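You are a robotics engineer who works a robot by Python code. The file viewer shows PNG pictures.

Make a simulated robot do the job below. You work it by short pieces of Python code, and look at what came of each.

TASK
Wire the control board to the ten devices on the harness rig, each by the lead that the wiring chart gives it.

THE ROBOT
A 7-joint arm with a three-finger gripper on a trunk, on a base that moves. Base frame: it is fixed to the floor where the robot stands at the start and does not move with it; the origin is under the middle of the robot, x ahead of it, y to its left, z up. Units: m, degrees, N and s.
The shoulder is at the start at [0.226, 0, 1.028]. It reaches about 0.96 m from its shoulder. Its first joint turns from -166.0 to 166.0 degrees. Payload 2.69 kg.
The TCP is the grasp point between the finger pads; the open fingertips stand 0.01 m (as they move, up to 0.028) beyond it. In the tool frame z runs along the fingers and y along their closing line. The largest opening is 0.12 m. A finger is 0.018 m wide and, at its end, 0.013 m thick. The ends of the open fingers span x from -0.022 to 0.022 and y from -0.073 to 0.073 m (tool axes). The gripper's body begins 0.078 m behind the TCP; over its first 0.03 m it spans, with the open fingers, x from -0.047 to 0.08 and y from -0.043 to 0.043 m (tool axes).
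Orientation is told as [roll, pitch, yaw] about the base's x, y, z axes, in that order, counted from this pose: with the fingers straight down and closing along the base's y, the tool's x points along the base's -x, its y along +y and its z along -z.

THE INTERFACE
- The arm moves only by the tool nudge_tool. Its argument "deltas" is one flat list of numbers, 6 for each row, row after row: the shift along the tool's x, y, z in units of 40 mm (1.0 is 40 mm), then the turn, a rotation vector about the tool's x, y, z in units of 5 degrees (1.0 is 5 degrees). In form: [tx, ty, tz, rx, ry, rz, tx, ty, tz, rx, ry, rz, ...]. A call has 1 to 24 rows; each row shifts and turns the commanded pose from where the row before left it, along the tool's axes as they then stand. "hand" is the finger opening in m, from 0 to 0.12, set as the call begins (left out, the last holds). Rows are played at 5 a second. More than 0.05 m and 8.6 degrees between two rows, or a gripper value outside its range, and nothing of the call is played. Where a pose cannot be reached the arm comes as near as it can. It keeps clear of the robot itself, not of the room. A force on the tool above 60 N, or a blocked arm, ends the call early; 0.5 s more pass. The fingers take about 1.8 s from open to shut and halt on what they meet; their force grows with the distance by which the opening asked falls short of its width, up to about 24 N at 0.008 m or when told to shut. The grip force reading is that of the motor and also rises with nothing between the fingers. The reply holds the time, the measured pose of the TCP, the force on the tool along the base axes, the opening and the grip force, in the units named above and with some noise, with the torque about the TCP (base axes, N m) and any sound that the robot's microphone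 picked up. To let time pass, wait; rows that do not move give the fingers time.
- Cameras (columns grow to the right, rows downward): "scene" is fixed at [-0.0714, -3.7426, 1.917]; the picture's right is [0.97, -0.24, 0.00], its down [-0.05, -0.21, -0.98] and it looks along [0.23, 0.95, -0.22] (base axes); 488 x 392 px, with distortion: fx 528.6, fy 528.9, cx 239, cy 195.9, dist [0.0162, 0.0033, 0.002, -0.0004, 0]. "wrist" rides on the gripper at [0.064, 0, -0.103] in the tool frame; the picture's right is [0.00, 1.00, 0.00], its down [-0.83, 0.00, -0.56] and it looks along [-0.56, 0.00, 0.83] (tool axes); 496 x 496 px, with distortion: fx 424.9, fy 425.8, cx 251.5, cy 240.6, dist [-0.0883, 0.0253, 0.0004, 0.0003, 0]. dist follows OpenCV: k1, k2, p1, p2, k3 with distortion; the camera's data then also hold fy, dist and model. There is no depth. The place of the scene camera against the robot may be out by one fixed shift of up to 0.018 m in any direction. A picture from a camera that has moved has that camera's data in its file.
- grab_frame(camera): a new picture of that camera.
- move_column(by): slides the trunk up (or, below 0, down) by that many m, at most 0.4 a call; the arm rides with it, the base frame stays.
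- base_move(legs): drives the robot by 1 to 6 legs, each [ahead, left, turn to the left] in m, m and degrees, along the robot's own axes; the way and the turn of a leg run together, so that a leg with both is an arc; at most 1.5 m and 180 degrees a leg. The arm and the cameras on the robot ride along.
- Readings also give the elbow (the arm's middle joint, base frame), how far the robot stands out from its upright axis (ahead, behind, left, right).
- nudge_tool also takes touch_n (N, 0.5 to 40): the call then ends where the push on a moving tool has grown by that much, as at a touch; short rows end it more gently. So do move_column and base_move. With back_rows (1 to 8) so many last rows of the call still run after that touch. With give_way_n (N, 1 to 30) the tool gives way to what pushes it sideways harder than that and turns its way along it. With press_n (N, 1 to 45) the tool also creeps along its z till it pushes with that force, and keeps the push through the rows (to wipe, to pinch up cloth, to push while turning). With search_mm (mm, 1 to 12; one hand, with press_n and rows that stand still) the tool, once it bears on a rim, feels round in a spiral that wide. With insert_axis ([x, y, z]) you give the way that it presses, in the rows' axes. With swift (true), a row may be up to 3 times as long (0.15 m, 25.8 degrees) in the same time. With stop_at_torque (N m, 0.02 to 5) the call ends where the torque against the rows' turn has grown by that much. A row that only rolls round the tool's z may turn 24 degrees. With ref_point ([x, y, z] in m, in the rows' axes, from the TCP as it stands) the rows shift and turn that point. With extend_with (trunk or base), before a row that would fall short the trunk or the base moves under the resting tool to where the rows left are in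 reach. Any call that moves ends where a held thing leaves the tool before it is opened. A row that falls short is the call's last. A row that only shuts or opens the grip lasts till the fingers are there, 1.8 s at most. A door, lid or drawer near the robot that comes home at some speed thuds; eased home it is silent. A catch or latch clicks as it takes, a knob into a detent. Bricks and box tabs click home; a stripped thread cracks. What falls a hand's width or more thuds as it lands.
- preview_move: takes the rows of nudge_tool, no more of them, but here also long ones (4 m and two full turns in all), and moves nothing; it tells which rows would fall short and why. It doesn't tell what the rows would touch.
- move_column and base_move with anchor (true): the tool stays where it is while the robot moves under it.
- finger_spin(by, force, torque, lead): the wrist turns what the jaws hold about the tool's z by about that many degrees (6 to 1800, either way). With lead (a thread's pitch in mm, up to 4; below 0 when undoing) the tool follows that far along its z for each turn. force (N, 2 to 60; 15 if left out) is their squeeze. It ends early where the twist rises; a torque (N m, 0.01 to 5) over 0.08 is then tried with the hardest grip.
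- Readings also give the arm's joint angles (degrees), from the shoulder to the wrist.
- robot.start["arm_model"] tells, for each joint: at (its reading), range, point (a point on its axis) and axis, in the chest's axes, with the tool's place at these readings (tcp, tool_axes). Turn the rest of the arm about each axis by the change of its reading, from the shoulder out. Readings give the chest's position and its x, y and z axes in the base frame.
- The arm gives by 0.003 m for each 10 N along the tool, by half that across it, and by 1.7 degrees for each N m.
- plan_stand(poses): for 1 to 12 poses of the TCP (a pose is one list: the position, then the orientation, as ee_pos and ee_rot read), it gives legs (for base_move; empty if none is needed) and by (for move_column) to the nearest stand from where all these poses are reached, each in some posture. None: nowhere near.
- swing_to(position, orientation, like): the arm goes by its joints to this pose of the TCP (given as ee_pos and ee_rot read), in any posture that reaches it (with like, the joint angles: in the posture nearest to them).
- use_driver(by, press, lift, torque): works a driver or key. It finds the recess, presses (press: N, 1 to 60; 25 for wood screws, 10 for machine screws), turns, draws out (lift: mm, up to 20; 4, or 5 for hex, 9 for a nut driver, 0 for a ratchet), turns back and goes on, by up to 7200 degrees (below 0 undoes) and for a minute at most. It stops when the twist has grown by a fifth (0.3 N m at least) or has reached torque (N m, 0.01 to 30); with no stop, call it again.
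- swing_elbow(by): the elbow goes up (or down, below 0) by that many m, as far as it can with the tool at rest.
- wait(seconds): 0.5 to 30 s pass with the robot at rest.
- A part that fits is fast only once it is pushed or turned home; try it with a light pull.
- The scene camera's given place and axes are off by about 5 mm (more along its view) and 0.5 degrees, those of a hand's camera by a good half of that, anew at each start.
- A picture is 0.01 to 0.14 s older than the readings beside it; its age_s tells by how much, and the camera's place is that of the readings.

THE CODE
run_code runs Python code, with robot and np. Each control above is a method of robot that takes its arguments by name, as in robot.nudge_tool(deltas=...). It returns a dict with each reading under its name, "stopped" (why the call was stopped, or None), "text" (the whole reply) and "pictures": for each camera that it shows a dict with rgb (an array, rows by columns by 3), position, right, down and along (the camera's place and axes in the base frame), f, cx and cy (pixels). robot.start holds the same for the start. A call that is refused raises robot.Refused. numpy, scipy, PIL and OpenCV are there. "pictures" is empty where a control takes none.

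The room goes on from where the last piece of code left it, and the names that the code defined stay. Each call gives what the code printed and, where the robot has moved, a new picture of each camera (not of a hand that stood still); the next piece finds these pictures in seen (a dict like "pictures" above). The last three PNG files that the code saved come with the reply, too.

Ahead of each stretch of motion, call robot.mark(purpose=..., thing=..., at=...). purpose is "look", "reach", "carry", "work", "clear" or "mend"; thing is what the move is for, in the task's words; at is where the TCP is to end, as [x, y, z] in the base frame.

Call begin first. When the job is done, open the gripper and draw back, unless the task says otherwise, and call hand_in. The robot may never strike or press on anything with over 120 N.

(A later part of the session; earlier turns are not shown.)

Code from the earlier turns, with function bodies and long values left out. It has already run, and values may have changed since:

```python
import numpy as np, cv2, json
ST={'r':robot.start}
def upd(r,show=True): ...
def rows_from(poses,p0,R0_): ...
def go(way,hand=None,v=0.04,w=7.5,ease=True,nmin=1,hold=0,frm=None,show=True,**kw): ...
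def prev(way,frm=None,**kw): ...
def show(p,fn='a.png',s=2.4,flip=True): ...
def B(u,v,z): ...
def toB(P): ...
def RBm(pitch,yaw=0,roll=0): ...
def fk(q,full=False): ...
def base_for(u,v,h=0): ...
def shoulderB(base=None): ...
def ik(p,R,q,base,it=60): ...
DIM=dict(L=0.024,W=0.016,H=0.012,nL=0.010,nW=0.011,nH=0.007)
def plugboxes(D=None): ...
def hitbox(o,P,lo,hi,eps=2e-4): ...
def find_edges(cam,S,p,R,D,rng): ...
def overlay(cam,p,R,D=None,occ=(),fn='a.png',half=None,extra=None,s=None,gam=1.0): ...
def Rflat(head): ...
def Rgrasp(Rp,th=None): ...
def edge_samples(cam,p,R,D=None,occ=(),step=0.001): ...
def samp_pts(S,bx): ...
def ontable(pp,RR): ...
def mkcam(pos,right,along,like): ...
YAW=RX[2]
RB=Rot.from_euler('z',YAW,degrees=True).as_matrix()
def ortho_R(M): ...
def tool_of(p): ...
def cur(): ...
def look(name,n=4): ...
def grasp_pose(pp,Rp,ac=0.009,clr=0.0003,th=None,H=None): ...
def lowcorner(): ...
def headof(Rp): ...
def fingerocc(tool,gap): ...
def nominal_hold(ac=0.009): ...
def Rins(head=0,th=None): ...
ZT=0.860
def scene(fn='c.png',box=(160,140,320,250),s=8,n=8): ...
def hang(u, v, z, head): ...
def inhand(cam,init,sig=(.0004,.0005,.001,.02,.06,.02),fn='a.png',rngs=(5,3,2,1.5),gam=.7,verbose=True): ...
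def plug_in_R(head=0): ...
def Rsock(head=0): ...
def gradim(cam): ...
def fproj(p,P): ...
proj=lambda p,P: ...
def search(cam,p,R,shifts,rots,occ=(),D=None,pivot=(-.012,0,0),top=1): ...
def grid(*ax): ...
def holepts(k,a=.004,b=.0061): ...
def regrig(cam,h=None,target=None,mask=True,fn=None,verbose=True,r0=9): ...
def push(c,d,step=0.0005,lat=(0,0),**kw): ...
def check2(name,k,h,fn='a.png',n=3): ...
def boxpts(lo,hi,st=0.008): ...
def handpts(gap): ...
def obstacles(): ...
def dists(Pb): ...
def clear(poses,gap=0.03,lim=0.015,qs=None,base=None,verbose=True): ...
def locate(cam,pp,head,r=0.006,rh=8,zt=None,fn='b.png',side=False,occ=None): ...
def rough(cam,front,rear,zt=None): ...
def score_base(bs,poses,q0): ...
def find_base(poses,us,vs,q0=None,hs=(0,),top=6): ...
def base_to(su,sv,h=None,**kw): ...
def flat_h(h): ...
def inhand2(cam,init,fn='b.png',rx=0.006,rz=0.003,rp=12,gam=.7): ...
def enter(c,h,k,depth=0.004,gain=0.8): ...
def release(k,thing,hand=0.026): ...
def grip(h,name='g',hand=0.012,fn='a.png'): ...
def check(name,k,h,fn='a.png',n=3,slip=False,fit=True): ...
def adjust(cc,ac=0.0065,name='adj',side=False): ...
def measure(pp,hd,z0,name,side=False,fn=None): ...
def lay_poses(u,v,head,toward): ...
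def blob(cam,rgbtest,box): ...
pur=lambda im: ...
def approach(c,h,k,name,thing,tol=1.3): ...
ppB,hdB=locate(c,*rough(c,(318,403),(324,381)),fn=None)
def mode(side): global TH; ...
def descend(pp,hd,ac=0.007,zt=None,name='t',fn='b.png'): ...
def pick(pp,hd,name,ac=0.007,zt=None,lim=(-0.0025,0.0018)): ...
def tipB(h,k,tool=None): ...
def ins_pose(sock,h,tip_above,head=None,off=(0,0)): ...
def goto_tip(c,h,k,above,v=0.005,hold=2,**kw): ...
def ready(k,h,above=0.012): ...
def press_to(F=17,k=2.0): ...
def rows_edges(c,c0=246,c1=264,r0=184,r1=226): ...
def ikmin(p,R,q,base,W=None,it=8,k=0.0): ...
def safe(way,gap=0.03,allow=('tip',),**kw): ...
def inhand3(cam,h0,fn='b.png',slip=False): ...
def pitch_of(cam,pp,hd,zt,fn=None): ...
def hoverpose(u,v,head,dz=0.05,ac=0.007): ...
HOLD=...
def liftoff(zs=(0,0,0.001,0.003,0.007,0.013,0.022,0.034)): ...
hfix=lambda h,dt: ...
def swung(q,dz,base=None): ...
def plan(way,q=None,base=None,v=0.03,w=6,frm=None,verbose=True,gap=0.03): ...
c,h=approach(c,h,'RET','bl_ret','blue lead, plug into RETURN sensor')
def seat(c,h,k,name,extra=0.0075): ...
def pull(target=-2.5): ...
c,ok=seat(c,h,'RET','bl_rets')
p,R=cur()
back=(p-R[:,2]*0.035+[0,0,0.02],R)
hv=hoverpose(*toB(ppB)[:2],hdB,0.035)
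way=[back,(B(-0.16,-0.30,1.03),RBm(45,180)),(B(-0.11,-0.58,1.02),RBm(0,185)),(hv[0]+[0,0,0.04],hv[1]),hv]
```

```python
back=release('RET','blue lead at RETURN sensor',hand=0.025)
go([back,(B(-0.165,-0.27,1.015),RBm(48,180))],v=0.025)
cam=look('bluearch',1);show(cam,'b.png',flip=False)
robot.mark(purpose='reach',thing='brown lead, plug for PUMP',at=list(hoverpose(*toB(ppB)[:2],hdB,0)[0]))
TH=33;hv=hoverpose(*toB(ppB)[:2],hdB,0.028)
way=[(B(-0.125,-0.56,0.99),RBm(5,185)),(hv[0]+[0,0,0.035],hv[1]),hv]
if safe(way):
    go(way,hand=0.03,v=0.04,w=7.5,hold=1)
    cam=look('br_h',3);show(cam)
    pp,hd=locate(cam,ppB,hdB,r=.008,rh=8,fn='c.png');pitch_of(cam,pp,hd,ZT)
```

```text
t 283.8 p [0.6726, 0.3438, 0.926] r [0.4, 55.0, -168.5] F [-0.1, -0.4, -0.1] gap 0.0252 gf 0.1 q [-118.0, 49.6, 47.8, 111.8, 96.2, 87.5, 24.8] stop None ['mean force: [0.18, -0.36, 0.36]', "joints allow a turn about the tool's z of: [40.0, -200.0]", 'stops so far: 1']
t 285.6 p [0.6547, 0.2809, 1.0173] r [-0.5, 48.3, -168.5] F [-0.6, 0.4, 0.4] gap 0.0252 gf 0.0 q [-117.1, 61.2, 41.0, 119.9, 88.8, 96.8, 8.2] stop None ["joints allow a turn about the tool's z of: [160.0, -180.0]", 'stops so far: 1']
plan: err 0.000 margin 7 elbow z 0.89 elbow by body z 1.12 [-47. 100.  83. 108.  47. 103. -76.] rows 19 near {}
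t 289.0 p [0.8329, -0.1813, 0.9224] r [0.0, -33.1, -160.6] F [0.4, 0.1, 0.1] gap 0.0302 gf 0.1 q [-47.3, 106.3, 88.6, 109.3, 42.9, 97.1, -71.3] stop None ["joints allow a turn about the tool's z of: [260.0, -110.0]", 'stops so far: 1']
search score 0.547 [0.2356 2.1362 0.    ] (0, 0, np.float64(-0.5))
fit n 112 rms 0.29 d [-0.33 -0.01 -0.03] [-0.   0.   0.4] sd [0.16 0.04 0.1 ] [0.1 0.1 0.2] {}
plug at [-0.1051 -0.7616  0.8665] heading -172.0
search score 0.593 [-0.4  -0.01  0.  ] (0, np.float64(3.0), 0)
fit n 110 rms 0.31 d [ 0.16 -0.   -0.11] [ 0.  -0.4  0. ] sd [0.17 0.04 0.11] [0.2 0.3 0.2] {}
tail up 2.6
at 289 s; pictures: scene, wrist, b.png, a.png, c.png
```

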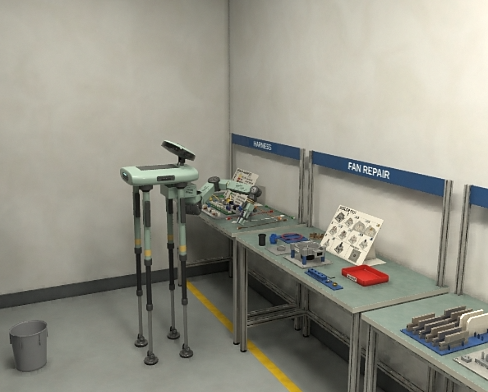

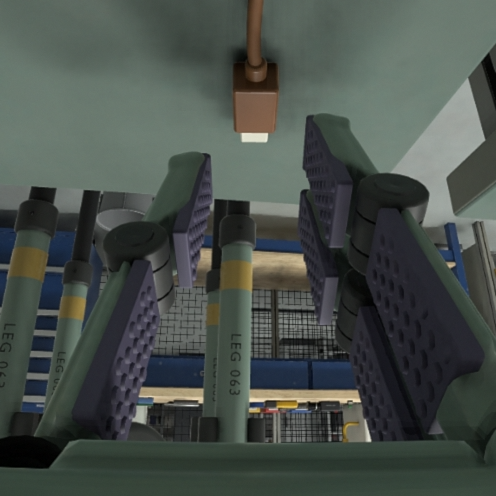

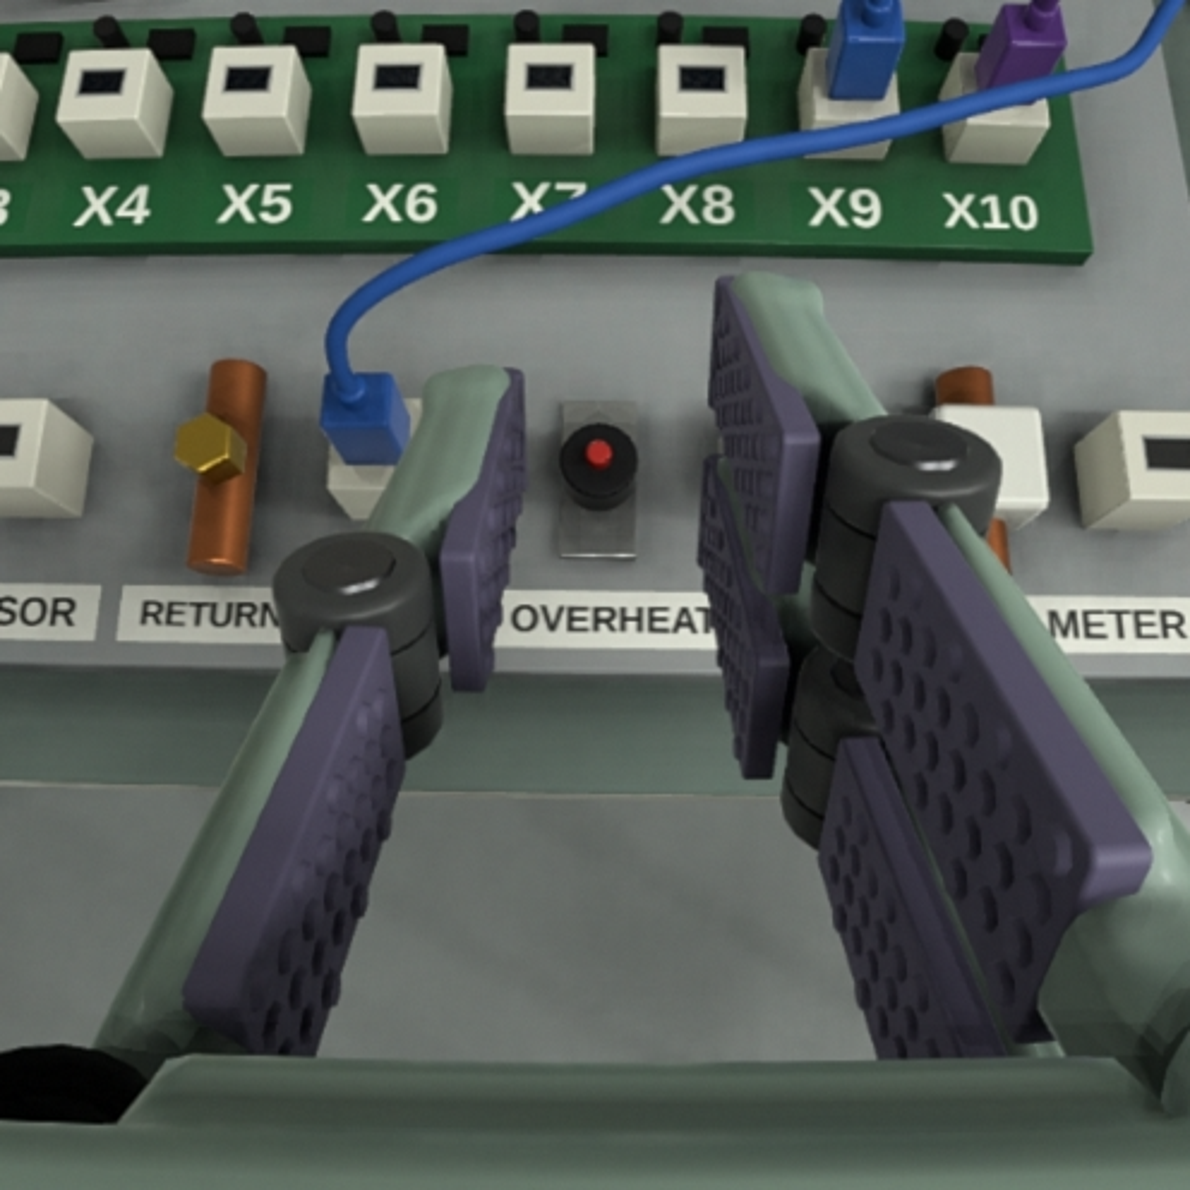

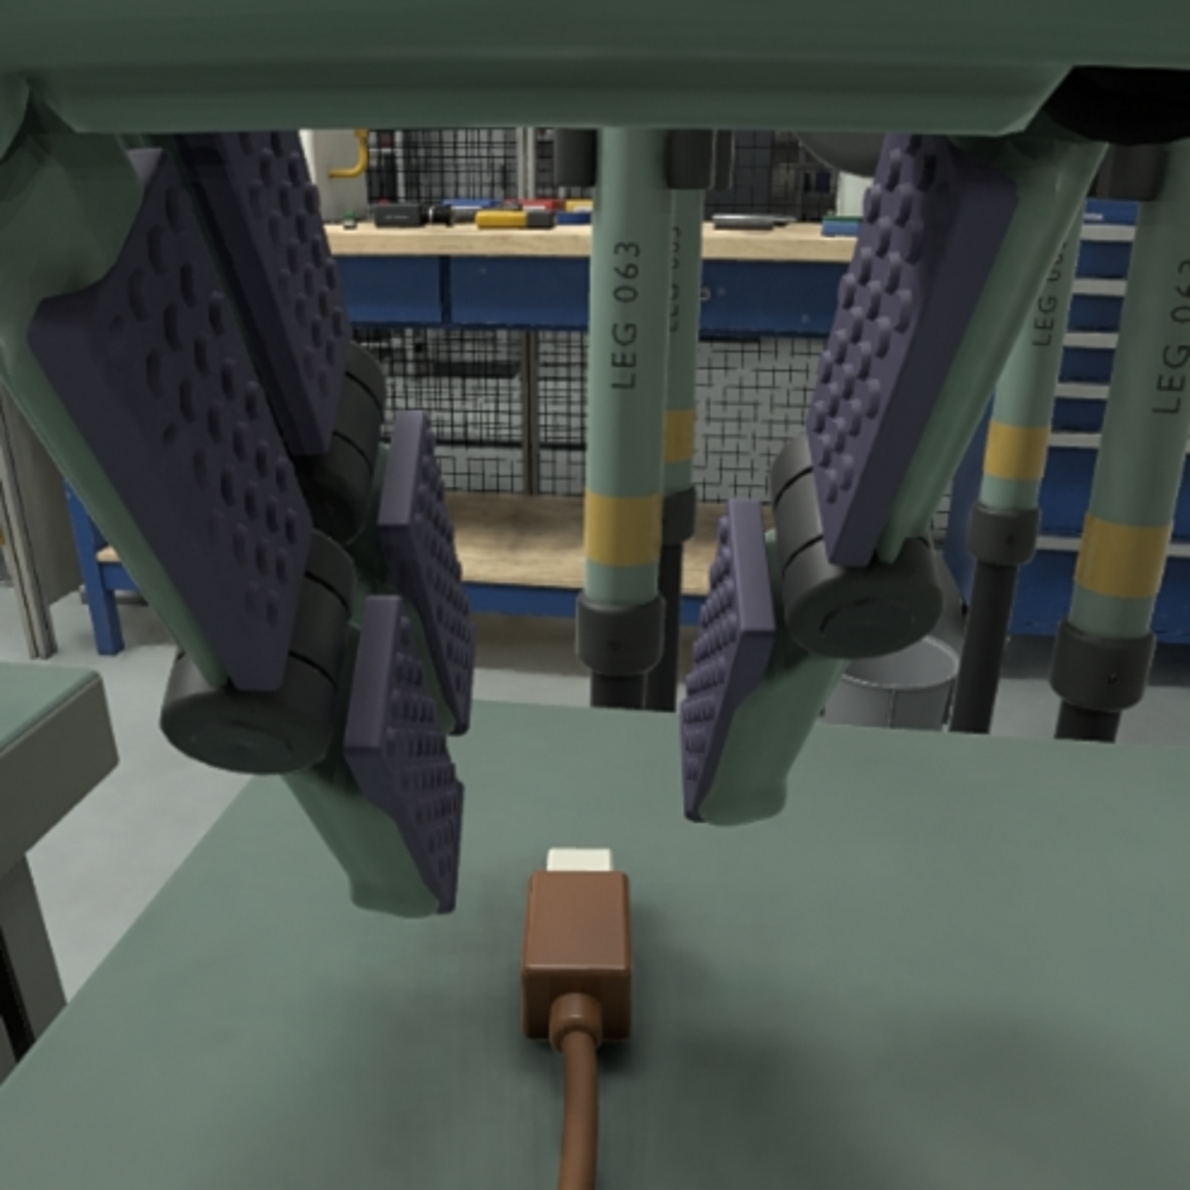

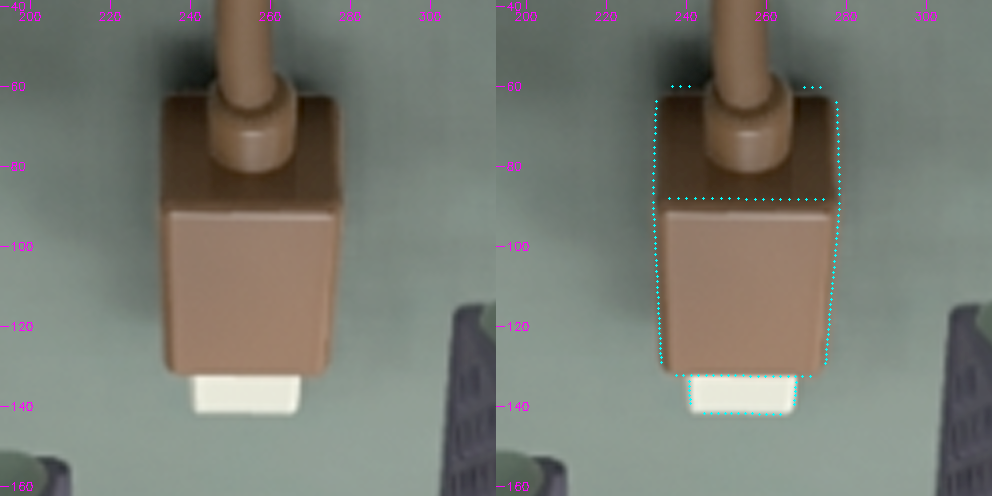

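```python
HOLD=pick(pp,hd,'br1',ac=0.0069,lim=(-0.0012,0.0007))
if HOLD is not None:
    robot.mark(purpose='carry',thing='brown lead, plug for PUMP',at=list(ins_pose('PUMP',HOLD,0.012)[0]))
    liftoff();cam=look('br1_lift',2);h2=inhand3(cam,HOLD,fn='c.png')
```

```text
t 292.0 p [0.8352, -0.1776, 0.8963] r [0.1, -33.0, -160.6] F [0.1, 0.2, -1.0] gap 0.0302 gf 0.0 q [-47.3, 104.4, 91.2, 109.7, 45.8, 95.4, -70.3] stop stopped in row 12: the force on the tool changed by as much as was asked; the commanded pose now lies on the row's line, as far along as the tool got ["joints allow a turn about the tool's z of: [250.0, -110.0]", 'stops so far: 1', "stopped in row 12: the force on the tool changed by as much as was asked; the commanded pose now lies on the row's line, as far along as the tool got"]
corner [-0.0732 -0.7696  0.8598]
search score 0.618 [ 1.1 -0.7  0. ] (0, 0, np.float64(-1.0))
fit n 108 rms 0.27 d [-0.64  0.01  0.04] [-0.   0.   0.8] sd [0.2  0.04 0.09] [0.1 0.1 0.2] {}
plug at [-0.1057 -0.761   0.8661] heading -172.2
finger corner a,lat,h [ 3.9 -2.   7.3]
t 292.7 p [0.8316, -0.1805, 0.8952] r [0.1, -32.9, -160.6] F [0.4, -0.8, 0.5] gap 0.0302 gf 0.0 q [-47.3, 104.5, 91.1, 110.4, 45.6, 95.0, -70.8] stop None ["joints allow a turn about the tool's z of: [250.0, -110.0]", 'stops so far: 1']
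search score 0.607 [ 2.6 -0.4  0. ] (0, 0, np.float64(-1.0))
fit n 108 rms 0.30 d [-0.86  0.08  0.08] [ 0.  -0.   0.8] sd [0.18 0.04 0.09] [0.1 0.1 0.2] {}
plug at [-0.1069 -0.7615  0.867 ] heading -172.2
finger corner a,lat,h [ 7.6 -0.5  7.4]
t 293.8 p [0.8316, -0.1806, 0.8952] r [0.1, -32.9, -160.6] F [-0.1, -0.4, 0.6] gap 0.016 gf 9.1 q [-47.3, 104.5, 91.1, 110.4, 45.6, 95.0, -70.8] stop None ['mean force: [-0.08, 0.13, -0.1]', "joints allow a turn about the tool's z of: [250.0, -110.0]", 'stops so far: 1']
search score 0.607 [0.   0.   0.45] (0, np.float64(1.5), 0)
in hand [-4.34 -0.03 37.56] tip [-12.41  -0.02  43.13] turn [-0.   1.6 -0. ] finger corner a,h [7.6 6.8] W 15.55
t 295.8 p [0.8322, -0.1798, 0.9299] r [0.1, -32.9, -160.6] F [-0.2, 0.0, -0.2] gap 0.016 gf 9.5 q [-47.7, 107.0, 87.8, 109.0, 42.2, 97.8, -71.1] stop None ["joints allow a turn about the tool's z of: [250.0, -110.0]", 'stops so far: 1']
search score 0.657 [ 0.  0. -0.] (0, np.float64(0.0), 0)
in hand [-4.34 -0.03 37.53] tip [-12.43  -0.03  43.06] turn [-0.   1.3  0. ] finger corner a,h [7.6 6.9] W 15.51
at 296 s; pictures: scene, wrist, b.png, a.png, c.png
```

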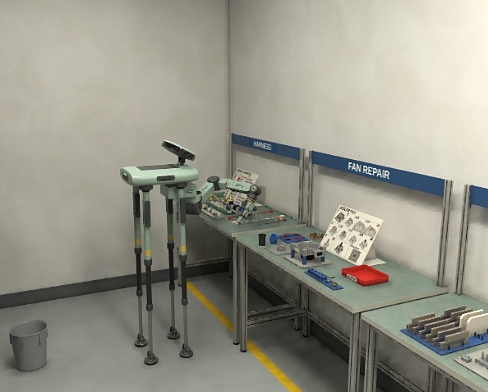

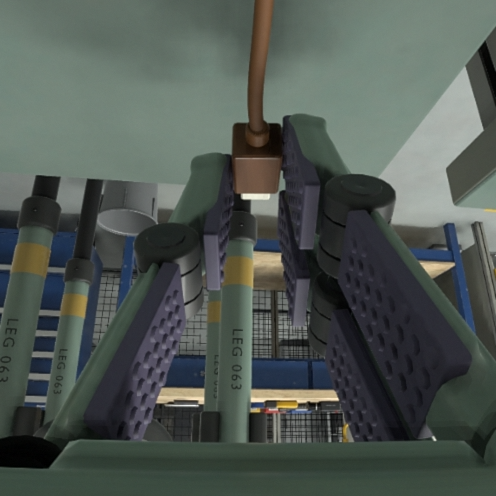

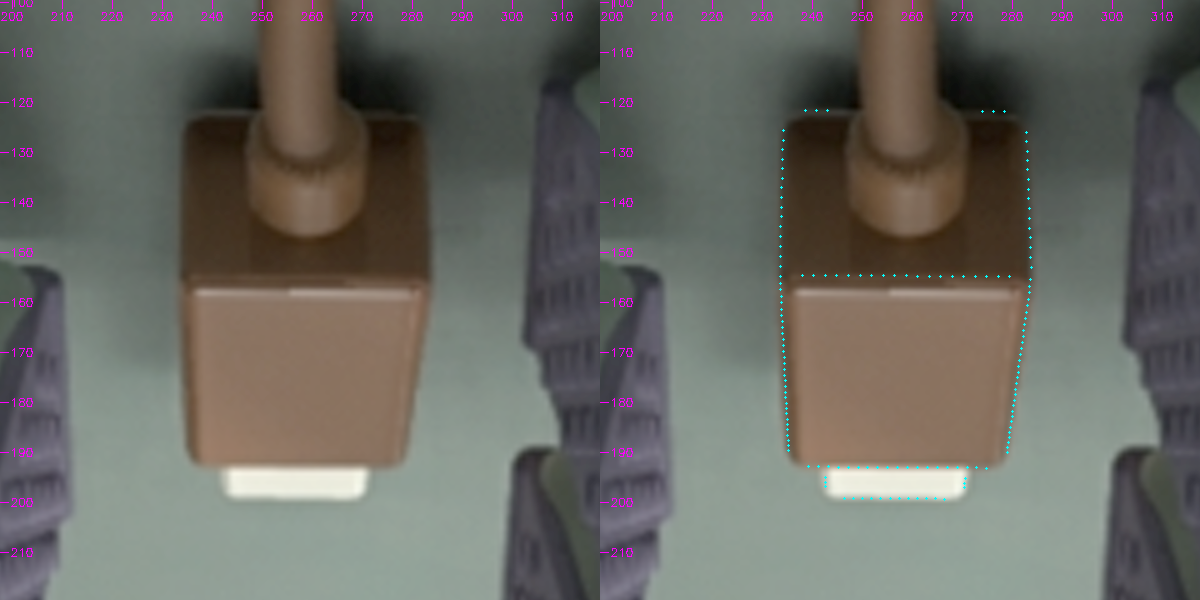

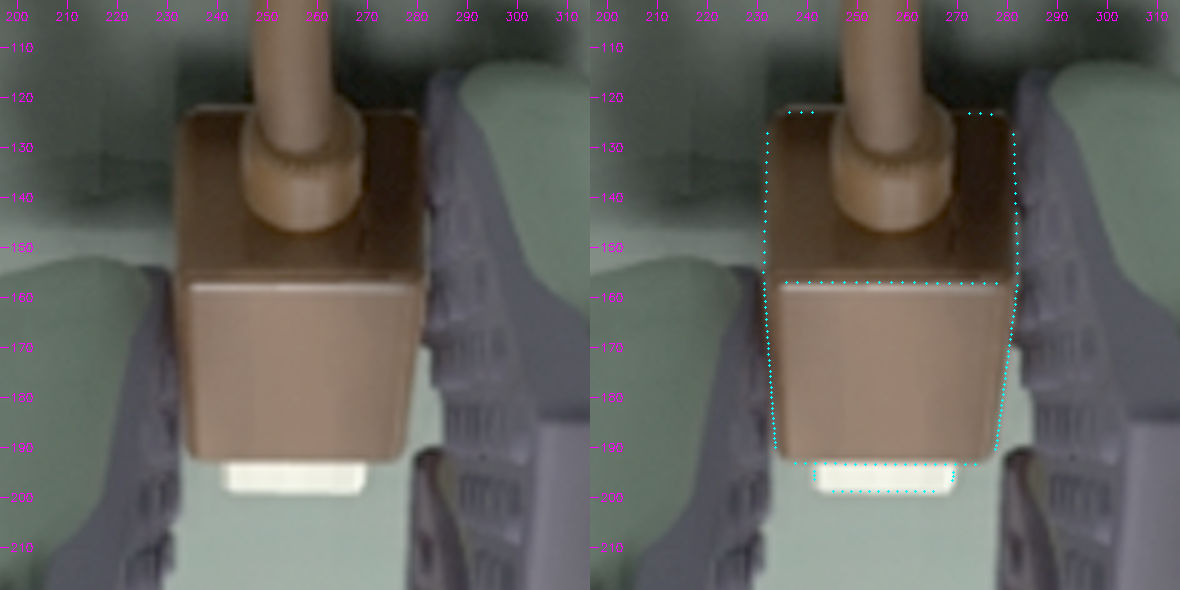

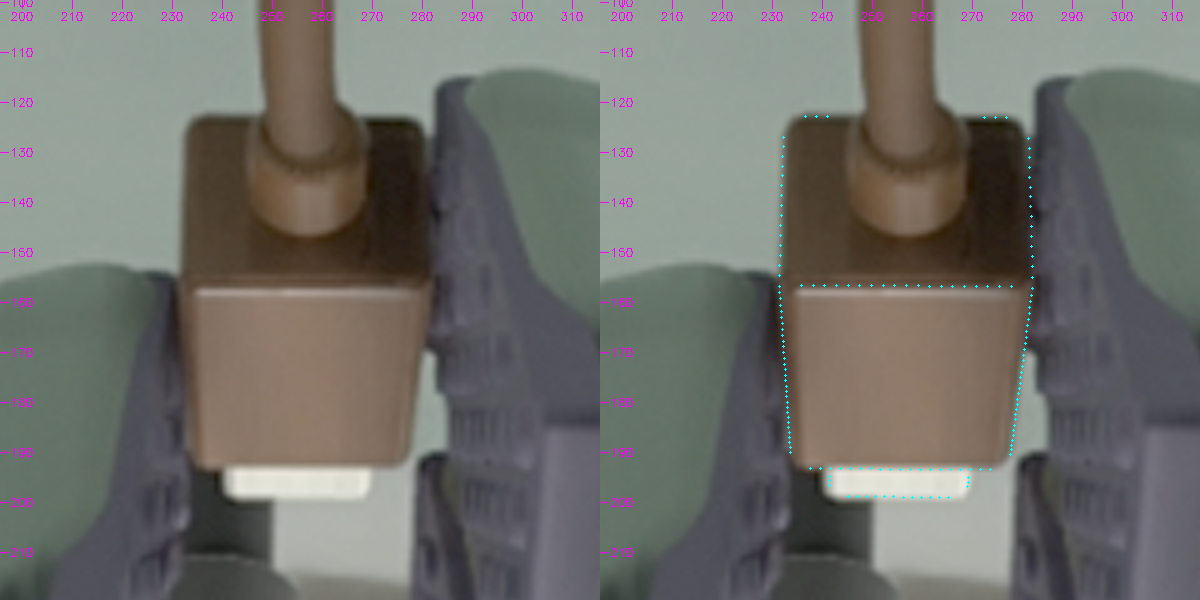

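```python
TH=34;HOLD=h2
p,R=cur()
wayA=[(p+[0,0,0.02],R),(B(0.02,-0.75,1.02),RBm(5,188)),(B(0.12,-0.72,1.14),RBm(50,188)),(B(0.11,-0.66,1.28),Rins(8)),(B(0.10,-0.58,1.37),Rins(5))]
plan(wayA,verbose=2,gap=.016);print(prev(wayA));qA=ST['qplan']
su,sv=-0.45,-0.10;b=base_for(su,sv,ST['r']['robot x, y, heading'][2]-YAW);sh=shoulderB()
pA=(wayA[-1][0]+RB@[su-sh[0],sv-sh[1],0],wayA[-1][1])
L=lay_poses(0.12,0.215,60,(0.07,0.0));rd=ready('PUMP',HOLD)
wayB=[(B(0.07,0.10,1.34),Rins(45)),(L[0][0]+[0,0,.015],L[0][1])]+L+[(B(0.07,0.02,1.08),Rins(25))]+rd
plan(wayB,q=qA,base=b,frm=pA,verbose=2,gap=.016);print(toB(pA[0]))
```

```text
[-0.08 -0.76  0.94] [-48. 108.  86. 108.  41.  99. -71.] 0.000 [-0.16 -0.44  1.14]
[-0.07 -0.76  0.96] [-48. 110.  84. 107.  42.  99. -71.] 0.000 [-0.16 -0.44  1.16]
[-0.05 -0.75  0.97] [-48. 112.  82. 107.  45.  98. -71.] 0.000 [-0.17 -0.44  1.17]
[-0.04 -0.75  0.98] [-49. 115.  81. 107.  48.  97. -70.] 0.000 [-0.17 -0.44  1.18]
[-0.02 -0.75  0.99] [-49. 116.  79. 107.  52.  96. -70.] 0.000 [-0.18 -0.45  1.19]
[-0.01 -0.75  1.  ] [-50. 118.  78. 107.  55.  94. -70.] 0.000 [-0.19 -0.45  1.2 ]
[ 0.01 -0.75  1.01] [-50. 120.  77. 107.  59.  92. -70.] 0.000 [-0.19 -0.45  1.21]
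[ 0.02 -0.75  1.03] [-51. 121.  75. 108.  63.  90. -70.] 0.000 [-0.2  -0.45  1.22]
[ 0.04 -0.74  1.04] [-53. 123.  74. 108.  66.  88. -70.] 0.000 [-0.21 -0.45  1.23]
[ 0.05 -0.74  1.06] [-54. 124.  72. 109.  70.  87. -70.] 0.000 [-0.22 -0.45  1.24]
[ 0.06 -0.74  1.07] [-55. 124.  70. 110.  75.  86. -71.] 0.000 [-0.22 -0.44  1.24]
[ 0.08 -0.73  1.09] [-56. 124.  69. 111.  80.  85. -72.] 0.000 [-0.22 -0.44  1.24]
[ 0.09 -0.73  1.1 ] [-57. 124.  68. 112.  85.  84. -73.] 0.000 [-0.23 -0.44  1.24]
[ 0.1  -0.72  1.12] [-58. 124.  67. 113.  91.  82. -74.] 0.000 [-0.23 -0.44  1.24]
[ 0.12 -0.72  1.14] [-59. 124.  66. 113.  96.  81. -75.] 0.000 [-0.23 -0.43  1.24]
[ 0.12 -0.71  1.16] [-60. 124.  64. 112.  97.  81. -73.] 0.000 [-0.24 -0.43  1.24]
[ 0.12 -0.7   1.19] [-61. 124.  61. 110.  96.  82. -70.] 0.000 [-0.25 -0.43  1.24]
[ 0.11 -0.69  1.22] [-63. 124.  58. 108.  96.  84. -67.] 0.000 [-0.25 -0.42  1.24]
[ 0.11 -0.68  1.24] [-63. 124.  55. 106.  96.  85. -63.] 0.000 [-0.26 -0.42  1.24]
[ 0.11 -0.66  1.27] [-64. 124.  52. 103.  96.  86. -60.] 0.000 [-0.26 -0.42  1.25]
[ 0.11 -0.65  1.29] [-65. 124.  50. 100.  95.  87. -56.] 0.000 [-0.27 -0.42  1.25]
[ 0.11 -0.63  1.32] [-66. 124.  48.  96.  93.  88. -51.] 0.000 [-0.27 -0.41  1.25]
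[ 0.1  -0.61  1.34] [-67. 124.  46.  92.  92.  88. -46.] 0.000 [-0.28 -0.41  1.25]
[ 0.1  -0.59  1.36] [-67. 124.  44.  88.  92.  90. -41.] 0.000 [-0.28 -0.41  1.25]
[ 0.1  -0.58  1.37] [-66. 124.  43.  85.  92.  91. -39.] 0.000 [-0.28 -0.41  1.25]
plan: err 0.000 margin 0 elbow z 1.14 elbow by body z 1.25 [-66. 124.  43.  85.  92.  91. -39.] rows 25 near {('body', 'elbow'): (0, np.float64(1.25))}
every row is in reach
[ 0.07 -0.01  1.37] [-66. 124.  43.  86.  93.  92. -41.] 0.000 [-0.31  0.15  1.25]
[0.07 0.01 1.36] [-66. 124.  44.  86.  97.  94. -44.] 0.000 [-0.31  0.15  1.25]
[0.07 0.02 1.36] [-66. 124.  45.  86. 100.  97. -48.] 0.000 [-0.31  0.15  1.25]
[0.07 0.04 1.35] [-66. 124.  46.  86. 104. 100. -51.] 0.000 [-0.3   0.15  1.25]
[0.07 0.06 1.35] [-65. 124.  48.  85. 107. 102. -54.] 0.000 [-0.3   0.15  1.25]
[0.07 0.08 1.35] [-64. 124.  50.  84. 110. 105. -56.] 0.000 [-0.3   0.14  1.25]
[0.07 0.09 1.34] [-63. 124.  52.  83. 113. 108. -59.] 0.000 [-0.29  0.14  1.25]
[0.07 0.11 1.32] [-63. 123.  54.  84. 115. 109. -63.] 0.000 [-0.29  0.14  1.24]
[0.07 0.12 1.3 ] [-64. 122.  57.  86. 117. 110. -67.] 0.000 [-0.29  0.15  1.23]
[0.08 0.13 1.27] [-64. 120.  60.  88. 118. 111. -71.] 0.000 [-0.28  0.16  1.22]
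[0.08 0.14 1.24] [-64. 118.  63.  91. 120. 112. -76.] 0.000 [-0.28  0.16  1.21]
[0.08 0.13 1.21] [-65. 116.  64.  95. 120. 112. -79.] 0.000 [-0.28  0.17  1.2 ]
[0.07 0.11 1.19] [-64. 115.  64. 100. 120. 114. -83.] 0.000 [-0.28  0.17  1.19]
[0.07 0.09 1.18] [-63. 116.  66. 103. 117. 115. -89.] 0.000 [-0.27  0.16  1.2 ]
[0.06 0.06 1.16] [-62. 118.  68. 106. 114. 115. -94.] 0.000 [-0.27  0.16  1.21]
[0.06 0.05 1.15] [-63. 117.  68. 109. 114. 113. -94.] 0.000 [-0.27  0.16  1.2 ]
[0.06 0.05 1.14] [-65. 115.  67. 113. 115. 109. -91.] 0.000 [-0.28  0.18  1.19]
[0.06 0.04 1.12] [-67. 112.  66. 117. 116. 105. -89.] 0.000 [-0.29  0.19  1.18]
[0.07 0.03 1.11] [-69. 110.  65. 120. 117. 101. -86.] 0.000 [-0.3   0.2   1.16]
[0.07 0.03 1.1 ] [-71. 107.  65. 123. 118.  96. -82.] 0.000 [-0.31  0.21  1.15]
[0.07 0.02 1.08] [-73. 104.  65. 126. 119.  92. -78.] 0.000 [-0.31  0.22  1.13]
[0.07 0.01 1.06] [-75. 101.  67. 128. 121.  87. -75.] 0.000 [-0.32  0.23  1.11]
[0.07 0.   1.03] [-76.  98.  69. 130. 123.  82. -71.] 0.000 [-0.33  0.24  1.09]
[ 0.08 -0.01  1.01] [-78.  94.  72. 132. 125.  76. -66.] 0.000 [-0.34  0.24  1.07]
[ 0.08 -0.01  0.98] [-80.  91.  75. 133. 126.  70. -61.] 0.000 [-0.35  0.25  1.04]
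[ 0.08 -0.02  0.96] [-81.  88.  78. 133. 129.  67. -60.] 0.000 [-0.35  0.25  1.03]
[ 0.08 -0.02  0.95] [-81.  87.  80. 134. 131.  67. -60.] 0.000 [-0.35  0.25  1.02]
plan: err 0.000 margin 0 elbow z 1.02 elbow by body z 1.25 [-81.  87.  80. 134. 131.  67. -60.] rows 27 near {('dev PUMP', 'tip'): (-2.0, 26), ('body', 'elbow'): (0, np.float64(1.25))}
[ 0.0674 -0.0176  1.37  ]
at 296 s; pictures: scene, wrist
```

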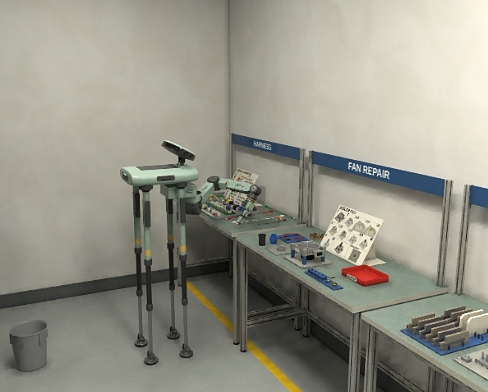

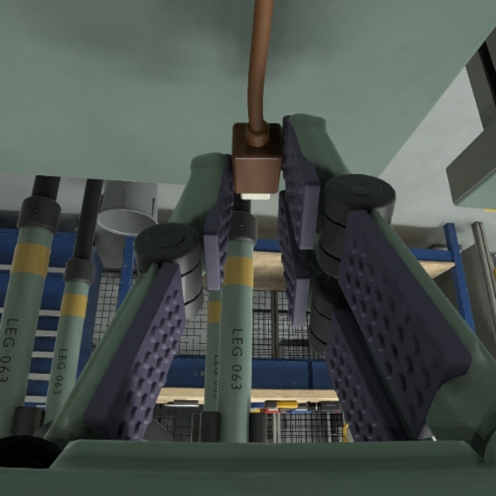

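```python
def family(p,R,base,q0=None):
    """postures along the self-motion, flipped wrist; returns list of (q,elbow,margin)"""
    out=[]
    for q0 in ([q0] if q0 is not None else [])+[[-60,100,70,100,80,90,-60],[-100,80,60,125,90,70,-10],[-50,100,85,65,100,95,60]]:
        q,e,el,m=ik(p,R,q0,base,it=25)
        if e<.002 and q[4]>0 and q[5]>0:break
    else: return out
    for sg in (1,-1):
        qq=q.copy();n0=None
        for i in range(14):
            pp_,RR,pts,axs=fk(qq,True);J=np.r_[np.cross(axs,pp_-pts).T,axs.T*0.3];n=np.linalg.svd(J)[2][-1]
            n*=np.sign(n@n0) if n0 is not None else sg*np.sign(n[1]+n[2]);n0=n
            qq,e,el,m=ikmin(p,R,qq+n*9,base,it=2)
            if e>.003 or m<.6:break
            out.append((qq.copy(),el,m))
    out.append((q,*ikmin(p,R,q,base,it=1)[2:]));return out
def best_post(p,R,su,sv,h=0):
    base=base_for(su,sv,h);best=(-99,None,None)
    for q,el,m in family(p,R,base):
        s=min(m,25)
        if el[0]-su<0.17: s=min(s,(1.19-el[2])*250)
        if el[0]>-0.27: s=min(s,(el[2]-0.97)*250)
        s=min(s,(el[2]-0.78)*250)
        if s>best[0]:best=(s,q,el)
    return best
h0=nominal_hold(.007)
PO={'lay':L[0],'lay2':L[2],'PUMP':ins_pose('PUMP',h0,-.009),'free':hoverpose(0.10,0.23,110,0),'X3':ins_pose('X3',h0,-.009),'black':hoverpose(-0.076,0.253,183,0),'FAN':ins_pose('FAN',h0,-.009)}
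print(list(PO))
for su in (-0.45,-0.50,-0.55):
    for sv in (-0.2,-0.1,0.0,0.1,0.2):
        print(su,sv,[int(best_post(*P,su,sv)[0]) for P in PO.values()])
```

```text
['lay', 'lay2', 'PUMP', 'free', 'X3', 'black', 'FAN']
-0.45 -0.2 [6, 4, 19, 17, -99, 3, 10]
-0.45 -0.1 [-5, 0, 12, 14, -99, 6, 14]
-0.45 0.0 [-99, -99, 10, 12, -99, 6, 22]
-0.45 0.1 [-99, -99, 14, 10, 3, 8, 21]
-0.45 0.2 [-99, -99, 22, 8, 14, 11, 21]
-0.5 -0.2 [12, 9, 25, 21, 4, -99, 20]
-0.5 -0.1 [6, 2, 21, 15, 0, 5, 23]
-0.5 0.0 [0, -99, 20, 12, 2, 6, 24]
-0.5 0.1 [-99, -99, 23, 11, 10, 7, 24]
-0.5 0.2 [-99, -99, 24, 10, 17, 8, 23]
-0.55 -0.2 [14, 10, 25, -99, 13, -99, 25]
-0.55 -0.1 [8, 5, 25, -99, 9, -99, 24]
-0.55 0.0 [3, 0, 25, 15, 11, 4, 24]
-0.55 0.1 [0, -99, 24, 12, 18, 7, 25]
-0.55 0.2 [-99, -99, 24, 9, 20, 8, 24]
at 296 s; pictures: none, as the robot has not moved
```

```python
for su in (-0.49,-0.51,-0.53):
    for sv in (-0.26,-0.23,-0.2,-0.17):
        print(su,sv,[int(best_post(*PO[k],su,sv)[0]) for k in ('lay2','PUMP','free','X3')])
p,R=cur()
wayA=[(p+[0,0,0.02],R),(B(0.04,-0.75,1.00),RBm(0,188)),(B(0.18,-0.72,1.10),RBm(50,188)),(B(0.21,-0.64,1.25),Rins(8)),(B(0.20,-0.50,1.365),Rins(10))]
plan(wayA,verbose=2,gap=.016);print(prev(wayA));qA=ST['qplan']
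```

```text
-0.49 -0.26 [9, 25, -99, 8]
-0.49 -0.23 [7, 25, 22, 5]
-0.49 -0.2 [5, 25, 20, 3]
-0.49 -0.17 [7, 23, 18, 1]
-0.51 -0.26 [11, 25, -99, 11]
-0.51 -0.23 [9, 25, -99, 8]
-0.51 -0.2 [9, 25, 16, 6]
-0.51 -0.17 [8, 25, 20, 4]
-0.53 -0.26 [13, 25, -99, 14]
-0.53 -0.23 [10, 25, -99, 11]
-0.53 -0.2 [9, 25, -99, 9]
-0.53 -0.17 [8, 25, -99, 8]
[-0.08 -0.76  0.94] [-47. 108.  86. 108.  41.  99. -71.] 0.000 [-0.16 -0.44  1.14]
[-0.07 -0.76  0.96] [-47. 110.  85. 106.  42. 100. -71.] 0.000 [-0.16 -0.44  1.16]
[-0.04 -0.75  0.97] [-47. 112.  83. 105.  46.  99. -70.] 0.000 [-0.16 -0.45  1.17]
[-0.02 -0.75  0.97] [-47. 114.  82. 104.  49.  98. -69.] 0.000 [-0.17 -0.45  1.18]
[-0.   -0.75  0.98] [-47. 115.  82. 103.  53.  96. -68.] 0.000 [-0.17 -0.45  1.19]
[ 0.02 -0.75  0.99] [-47. 117.  81. 102.  57.  94. -67.] 0.000 [-0.17 -0.46  1.19]
[ 0.04 -0.75  1.  ] [-47. 118.  80. 102.  61.  92. -67.] 0.000 [-0.17 -0.46  1.2 ]
[ 0.06 -0.75  1.01] [-48. 120.  80. 102.  65.  90. -67.] 0.000 [-0.18 -0.46  1.21]
[ 0.08 -0.74  1.03] [-49. 121.  79. 103.  69.  88. -67.] 0.000 [-0.19 -0.46  1.22]
[ 0.09 -0.74  1.04] [-50. 122.  78. 104.  73.  85. -67.] 0.000 [-0.19 -0.46  1.23]
[ 0.11 -0.74  1.05] [-51. 123.  78. 104.  77.  82. -68.] 0.000 [-0.2  -0.46  1.23]
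[ 0.12 -0.73  1.06] [-52. 124.  78. 105.  82.  80. -69.] 0.000 [-0.2  -0.46  1.24]
[ 0.14 -0.73  1.07] [-52. 124.  78. 106.  88.  77. -70.] 0.000 [-0.21 -0.45  1.24]
[ 0.16 -0.72  1.08] [-53. 124.  78. 107.  94.  75. -72.] 0.000 [-0.21 -0.45  1.24]
[ 0.17 -0.72  1.1 ] [-53. 124.  78. 107. 100.  73. -74.] 0.000 [-0.21 -0.45  1.23]
[ 0.18 -0.71  1.12] [-54. 124.  77. 106. 102.  73. -73.] 0.000 [-0.21 -0.45  1.24]
[ 0.19 -0.7   1.14] [-55. 124.  74. 104. 101.  73. -69.] 0.000 [-0.22 -0.44  1.24]
[ 0.19 -0.68  1.17] [-56. 124.  72. 101. 100.  74. -66.] 0.000 [-0.22 -0.44  1.24]
[ 0.2  -0.67  1.19] [-57. 124.  70.  98. 100.  74. -62.] 0.000 [-0.23 -0.44  1.24]
[ 0.2  -0.66  1.22] [-57. 124.  68.  94.  99.  75. -58.] 0.000 [-0.23 -0.44  1.24]
[ 0.21 -0.64  1.24] [-57. 124.  67.  91.  99.  75. -55.] 0.000 [-0.23 -0.44  1.24]
[ 0.21 -0.62  1.26] [-58. 124.  65.  88.  98.  76. -51.] 0.000 [-0.23 -0.44  1.24]
[ 0.21 -0.6   1.28] [-59. 124.  63.  85.  97.  77. -47.] 0.000 [-0.24 -0.43  1.24]
[ 0.21 -0.58  1.3 ] [-59. 124.  61.  81.  96.  78. -43.] 0.000 [-0.24 -0.43  1.24]
[ 0.2  -0.55  1.32] [-59. 124.  60.  77.  96.  79. -39.] 0.000 [-0.24 -0.43  1.24]
[ 0.2  -0.53  1.34] [-59. 124.  58.  72.  96.  81. -34.] 0.000 [-0.24 -0.43  1.24]
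[ 0.2  -0.51  1.36] [-58. 124.  56.  67.  97.  83. -30.] 0.000 [-0.24 -0.44  1.24]
[ 0.2  -0.5   1.36] [-57. 124.  55.  65.  97.  84. -28.] 0.000 [-0.23 -0.44  1.25]
plan: err 0.000 margin 0 elbow z 1.14 elbow by body z 0.00 [-57. 124.  55.  65.  97.  84. -28.] rows 28 near {}
every row is in reach
at 296 s; pictures: scene, wrist
```

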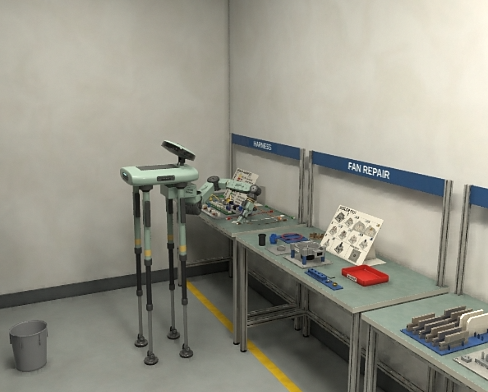

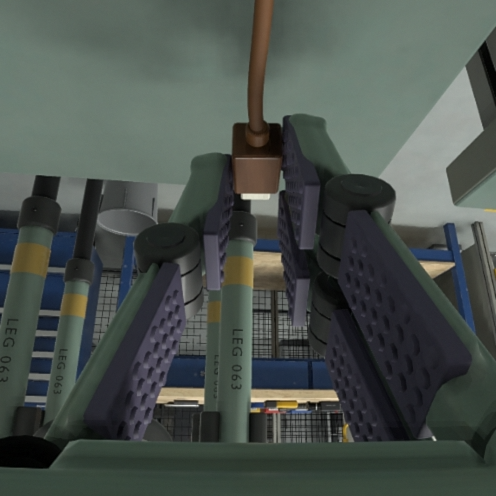

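```python
wayA=[(p+[0,0,0.02],R),(B(0.04,-0.75,1.00),RBm(0,188)),(B(0.19,-0.735,1.10),RBm(50,188)),(B(0.235,-0.725,1.255),Rins(8)),(B(0.18,-0.50,1.365),Rins(10))]
if safe(wayA,gap=.016):
    r=go(wayA,v=0.03,w=6);print(toB(np.array(r['elbow'])))
    cam=look('br_hang',1);h2=inhand3(cam,HOLD,fn=None);show(cam,flip=False);scene(box=(180,110,310,235),s=10,n=1)
```

```text
plan: err 0.000 margin 0 elbow z 1.14 elbow by body z 1.25 [-61. 124.  53.  69.  96.  84. -30.] rows 30 near {('body', 'elbow'): (0, np.float64(1.25))}
NOT SAFE every row is in reach {('body', 'elbow'): (0, np.float64(1.25))}
at 296 s; pictures: scene, wrist
```

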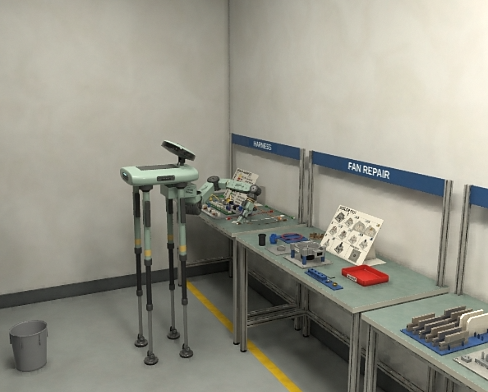

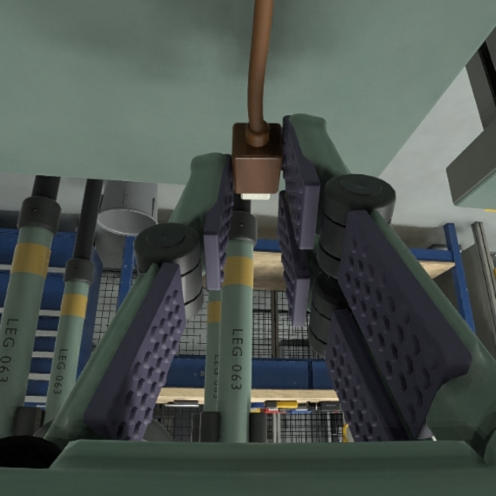

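```python
wayA[-1]=(B(0.195,-0.47,1.365),Rins(10))
if safe(wayA,gap=.016):
    r=go(wayA,v=0.03,w=6);print(toB(np.array(r['elbow'])))
    cam=look('br_hang',1);h2=inhand3(cam,HOLD,fn=None);show(cam,flip=False);scene(box=(180,110,310,235),s=10,n=1)
```

```text
plan: err 0.000 margin 0 elbow z 1.14 elbow by body z 0.00 [-60. 124.  55.  64.  96.  83. -25.] rows 31 near {}
t 299.5 p [1.1015, -0.1038, 1.1181] r [0.2, 50.3, -160.4] F [0.0, -0.8, -0.5] gap 0.016 gf 9.4 q [-45.1, 111.3, 70.4, 103.4, 111.9, 86.1, -70.1] stop None ["joints allow a turn about the tool's z of: [240.0, -120.0]", 'stops so far: 1']
t 303.0 p [1.0473, 0.156, 1.3631] r [0.2, 56.1, -158.3] F [0.3, 0.4, 0.3] gap 0.016 gf 9.0 q [-54.1, 115.1, 43.0, 66.5, 110.7, 91.7, -23.9] stop None ["joints allow a turn about the tool's z of: [190.0, -170.0]", 'stops so far: 1']
[-0.2097 -0.4267  1.2109]
search score 0.544 [0.   0.   0.45] (0, np.float64(-1.5), 0)
in hand [-4.7   0.02 36.94] tip [-12.95   0.02  42.23] turn [ 0.  -1.3 -0. ] finger corner a,h [7.6 6.7] W 15.54
at 305 s; pictures: scene, wrist, a.png, c.png
```

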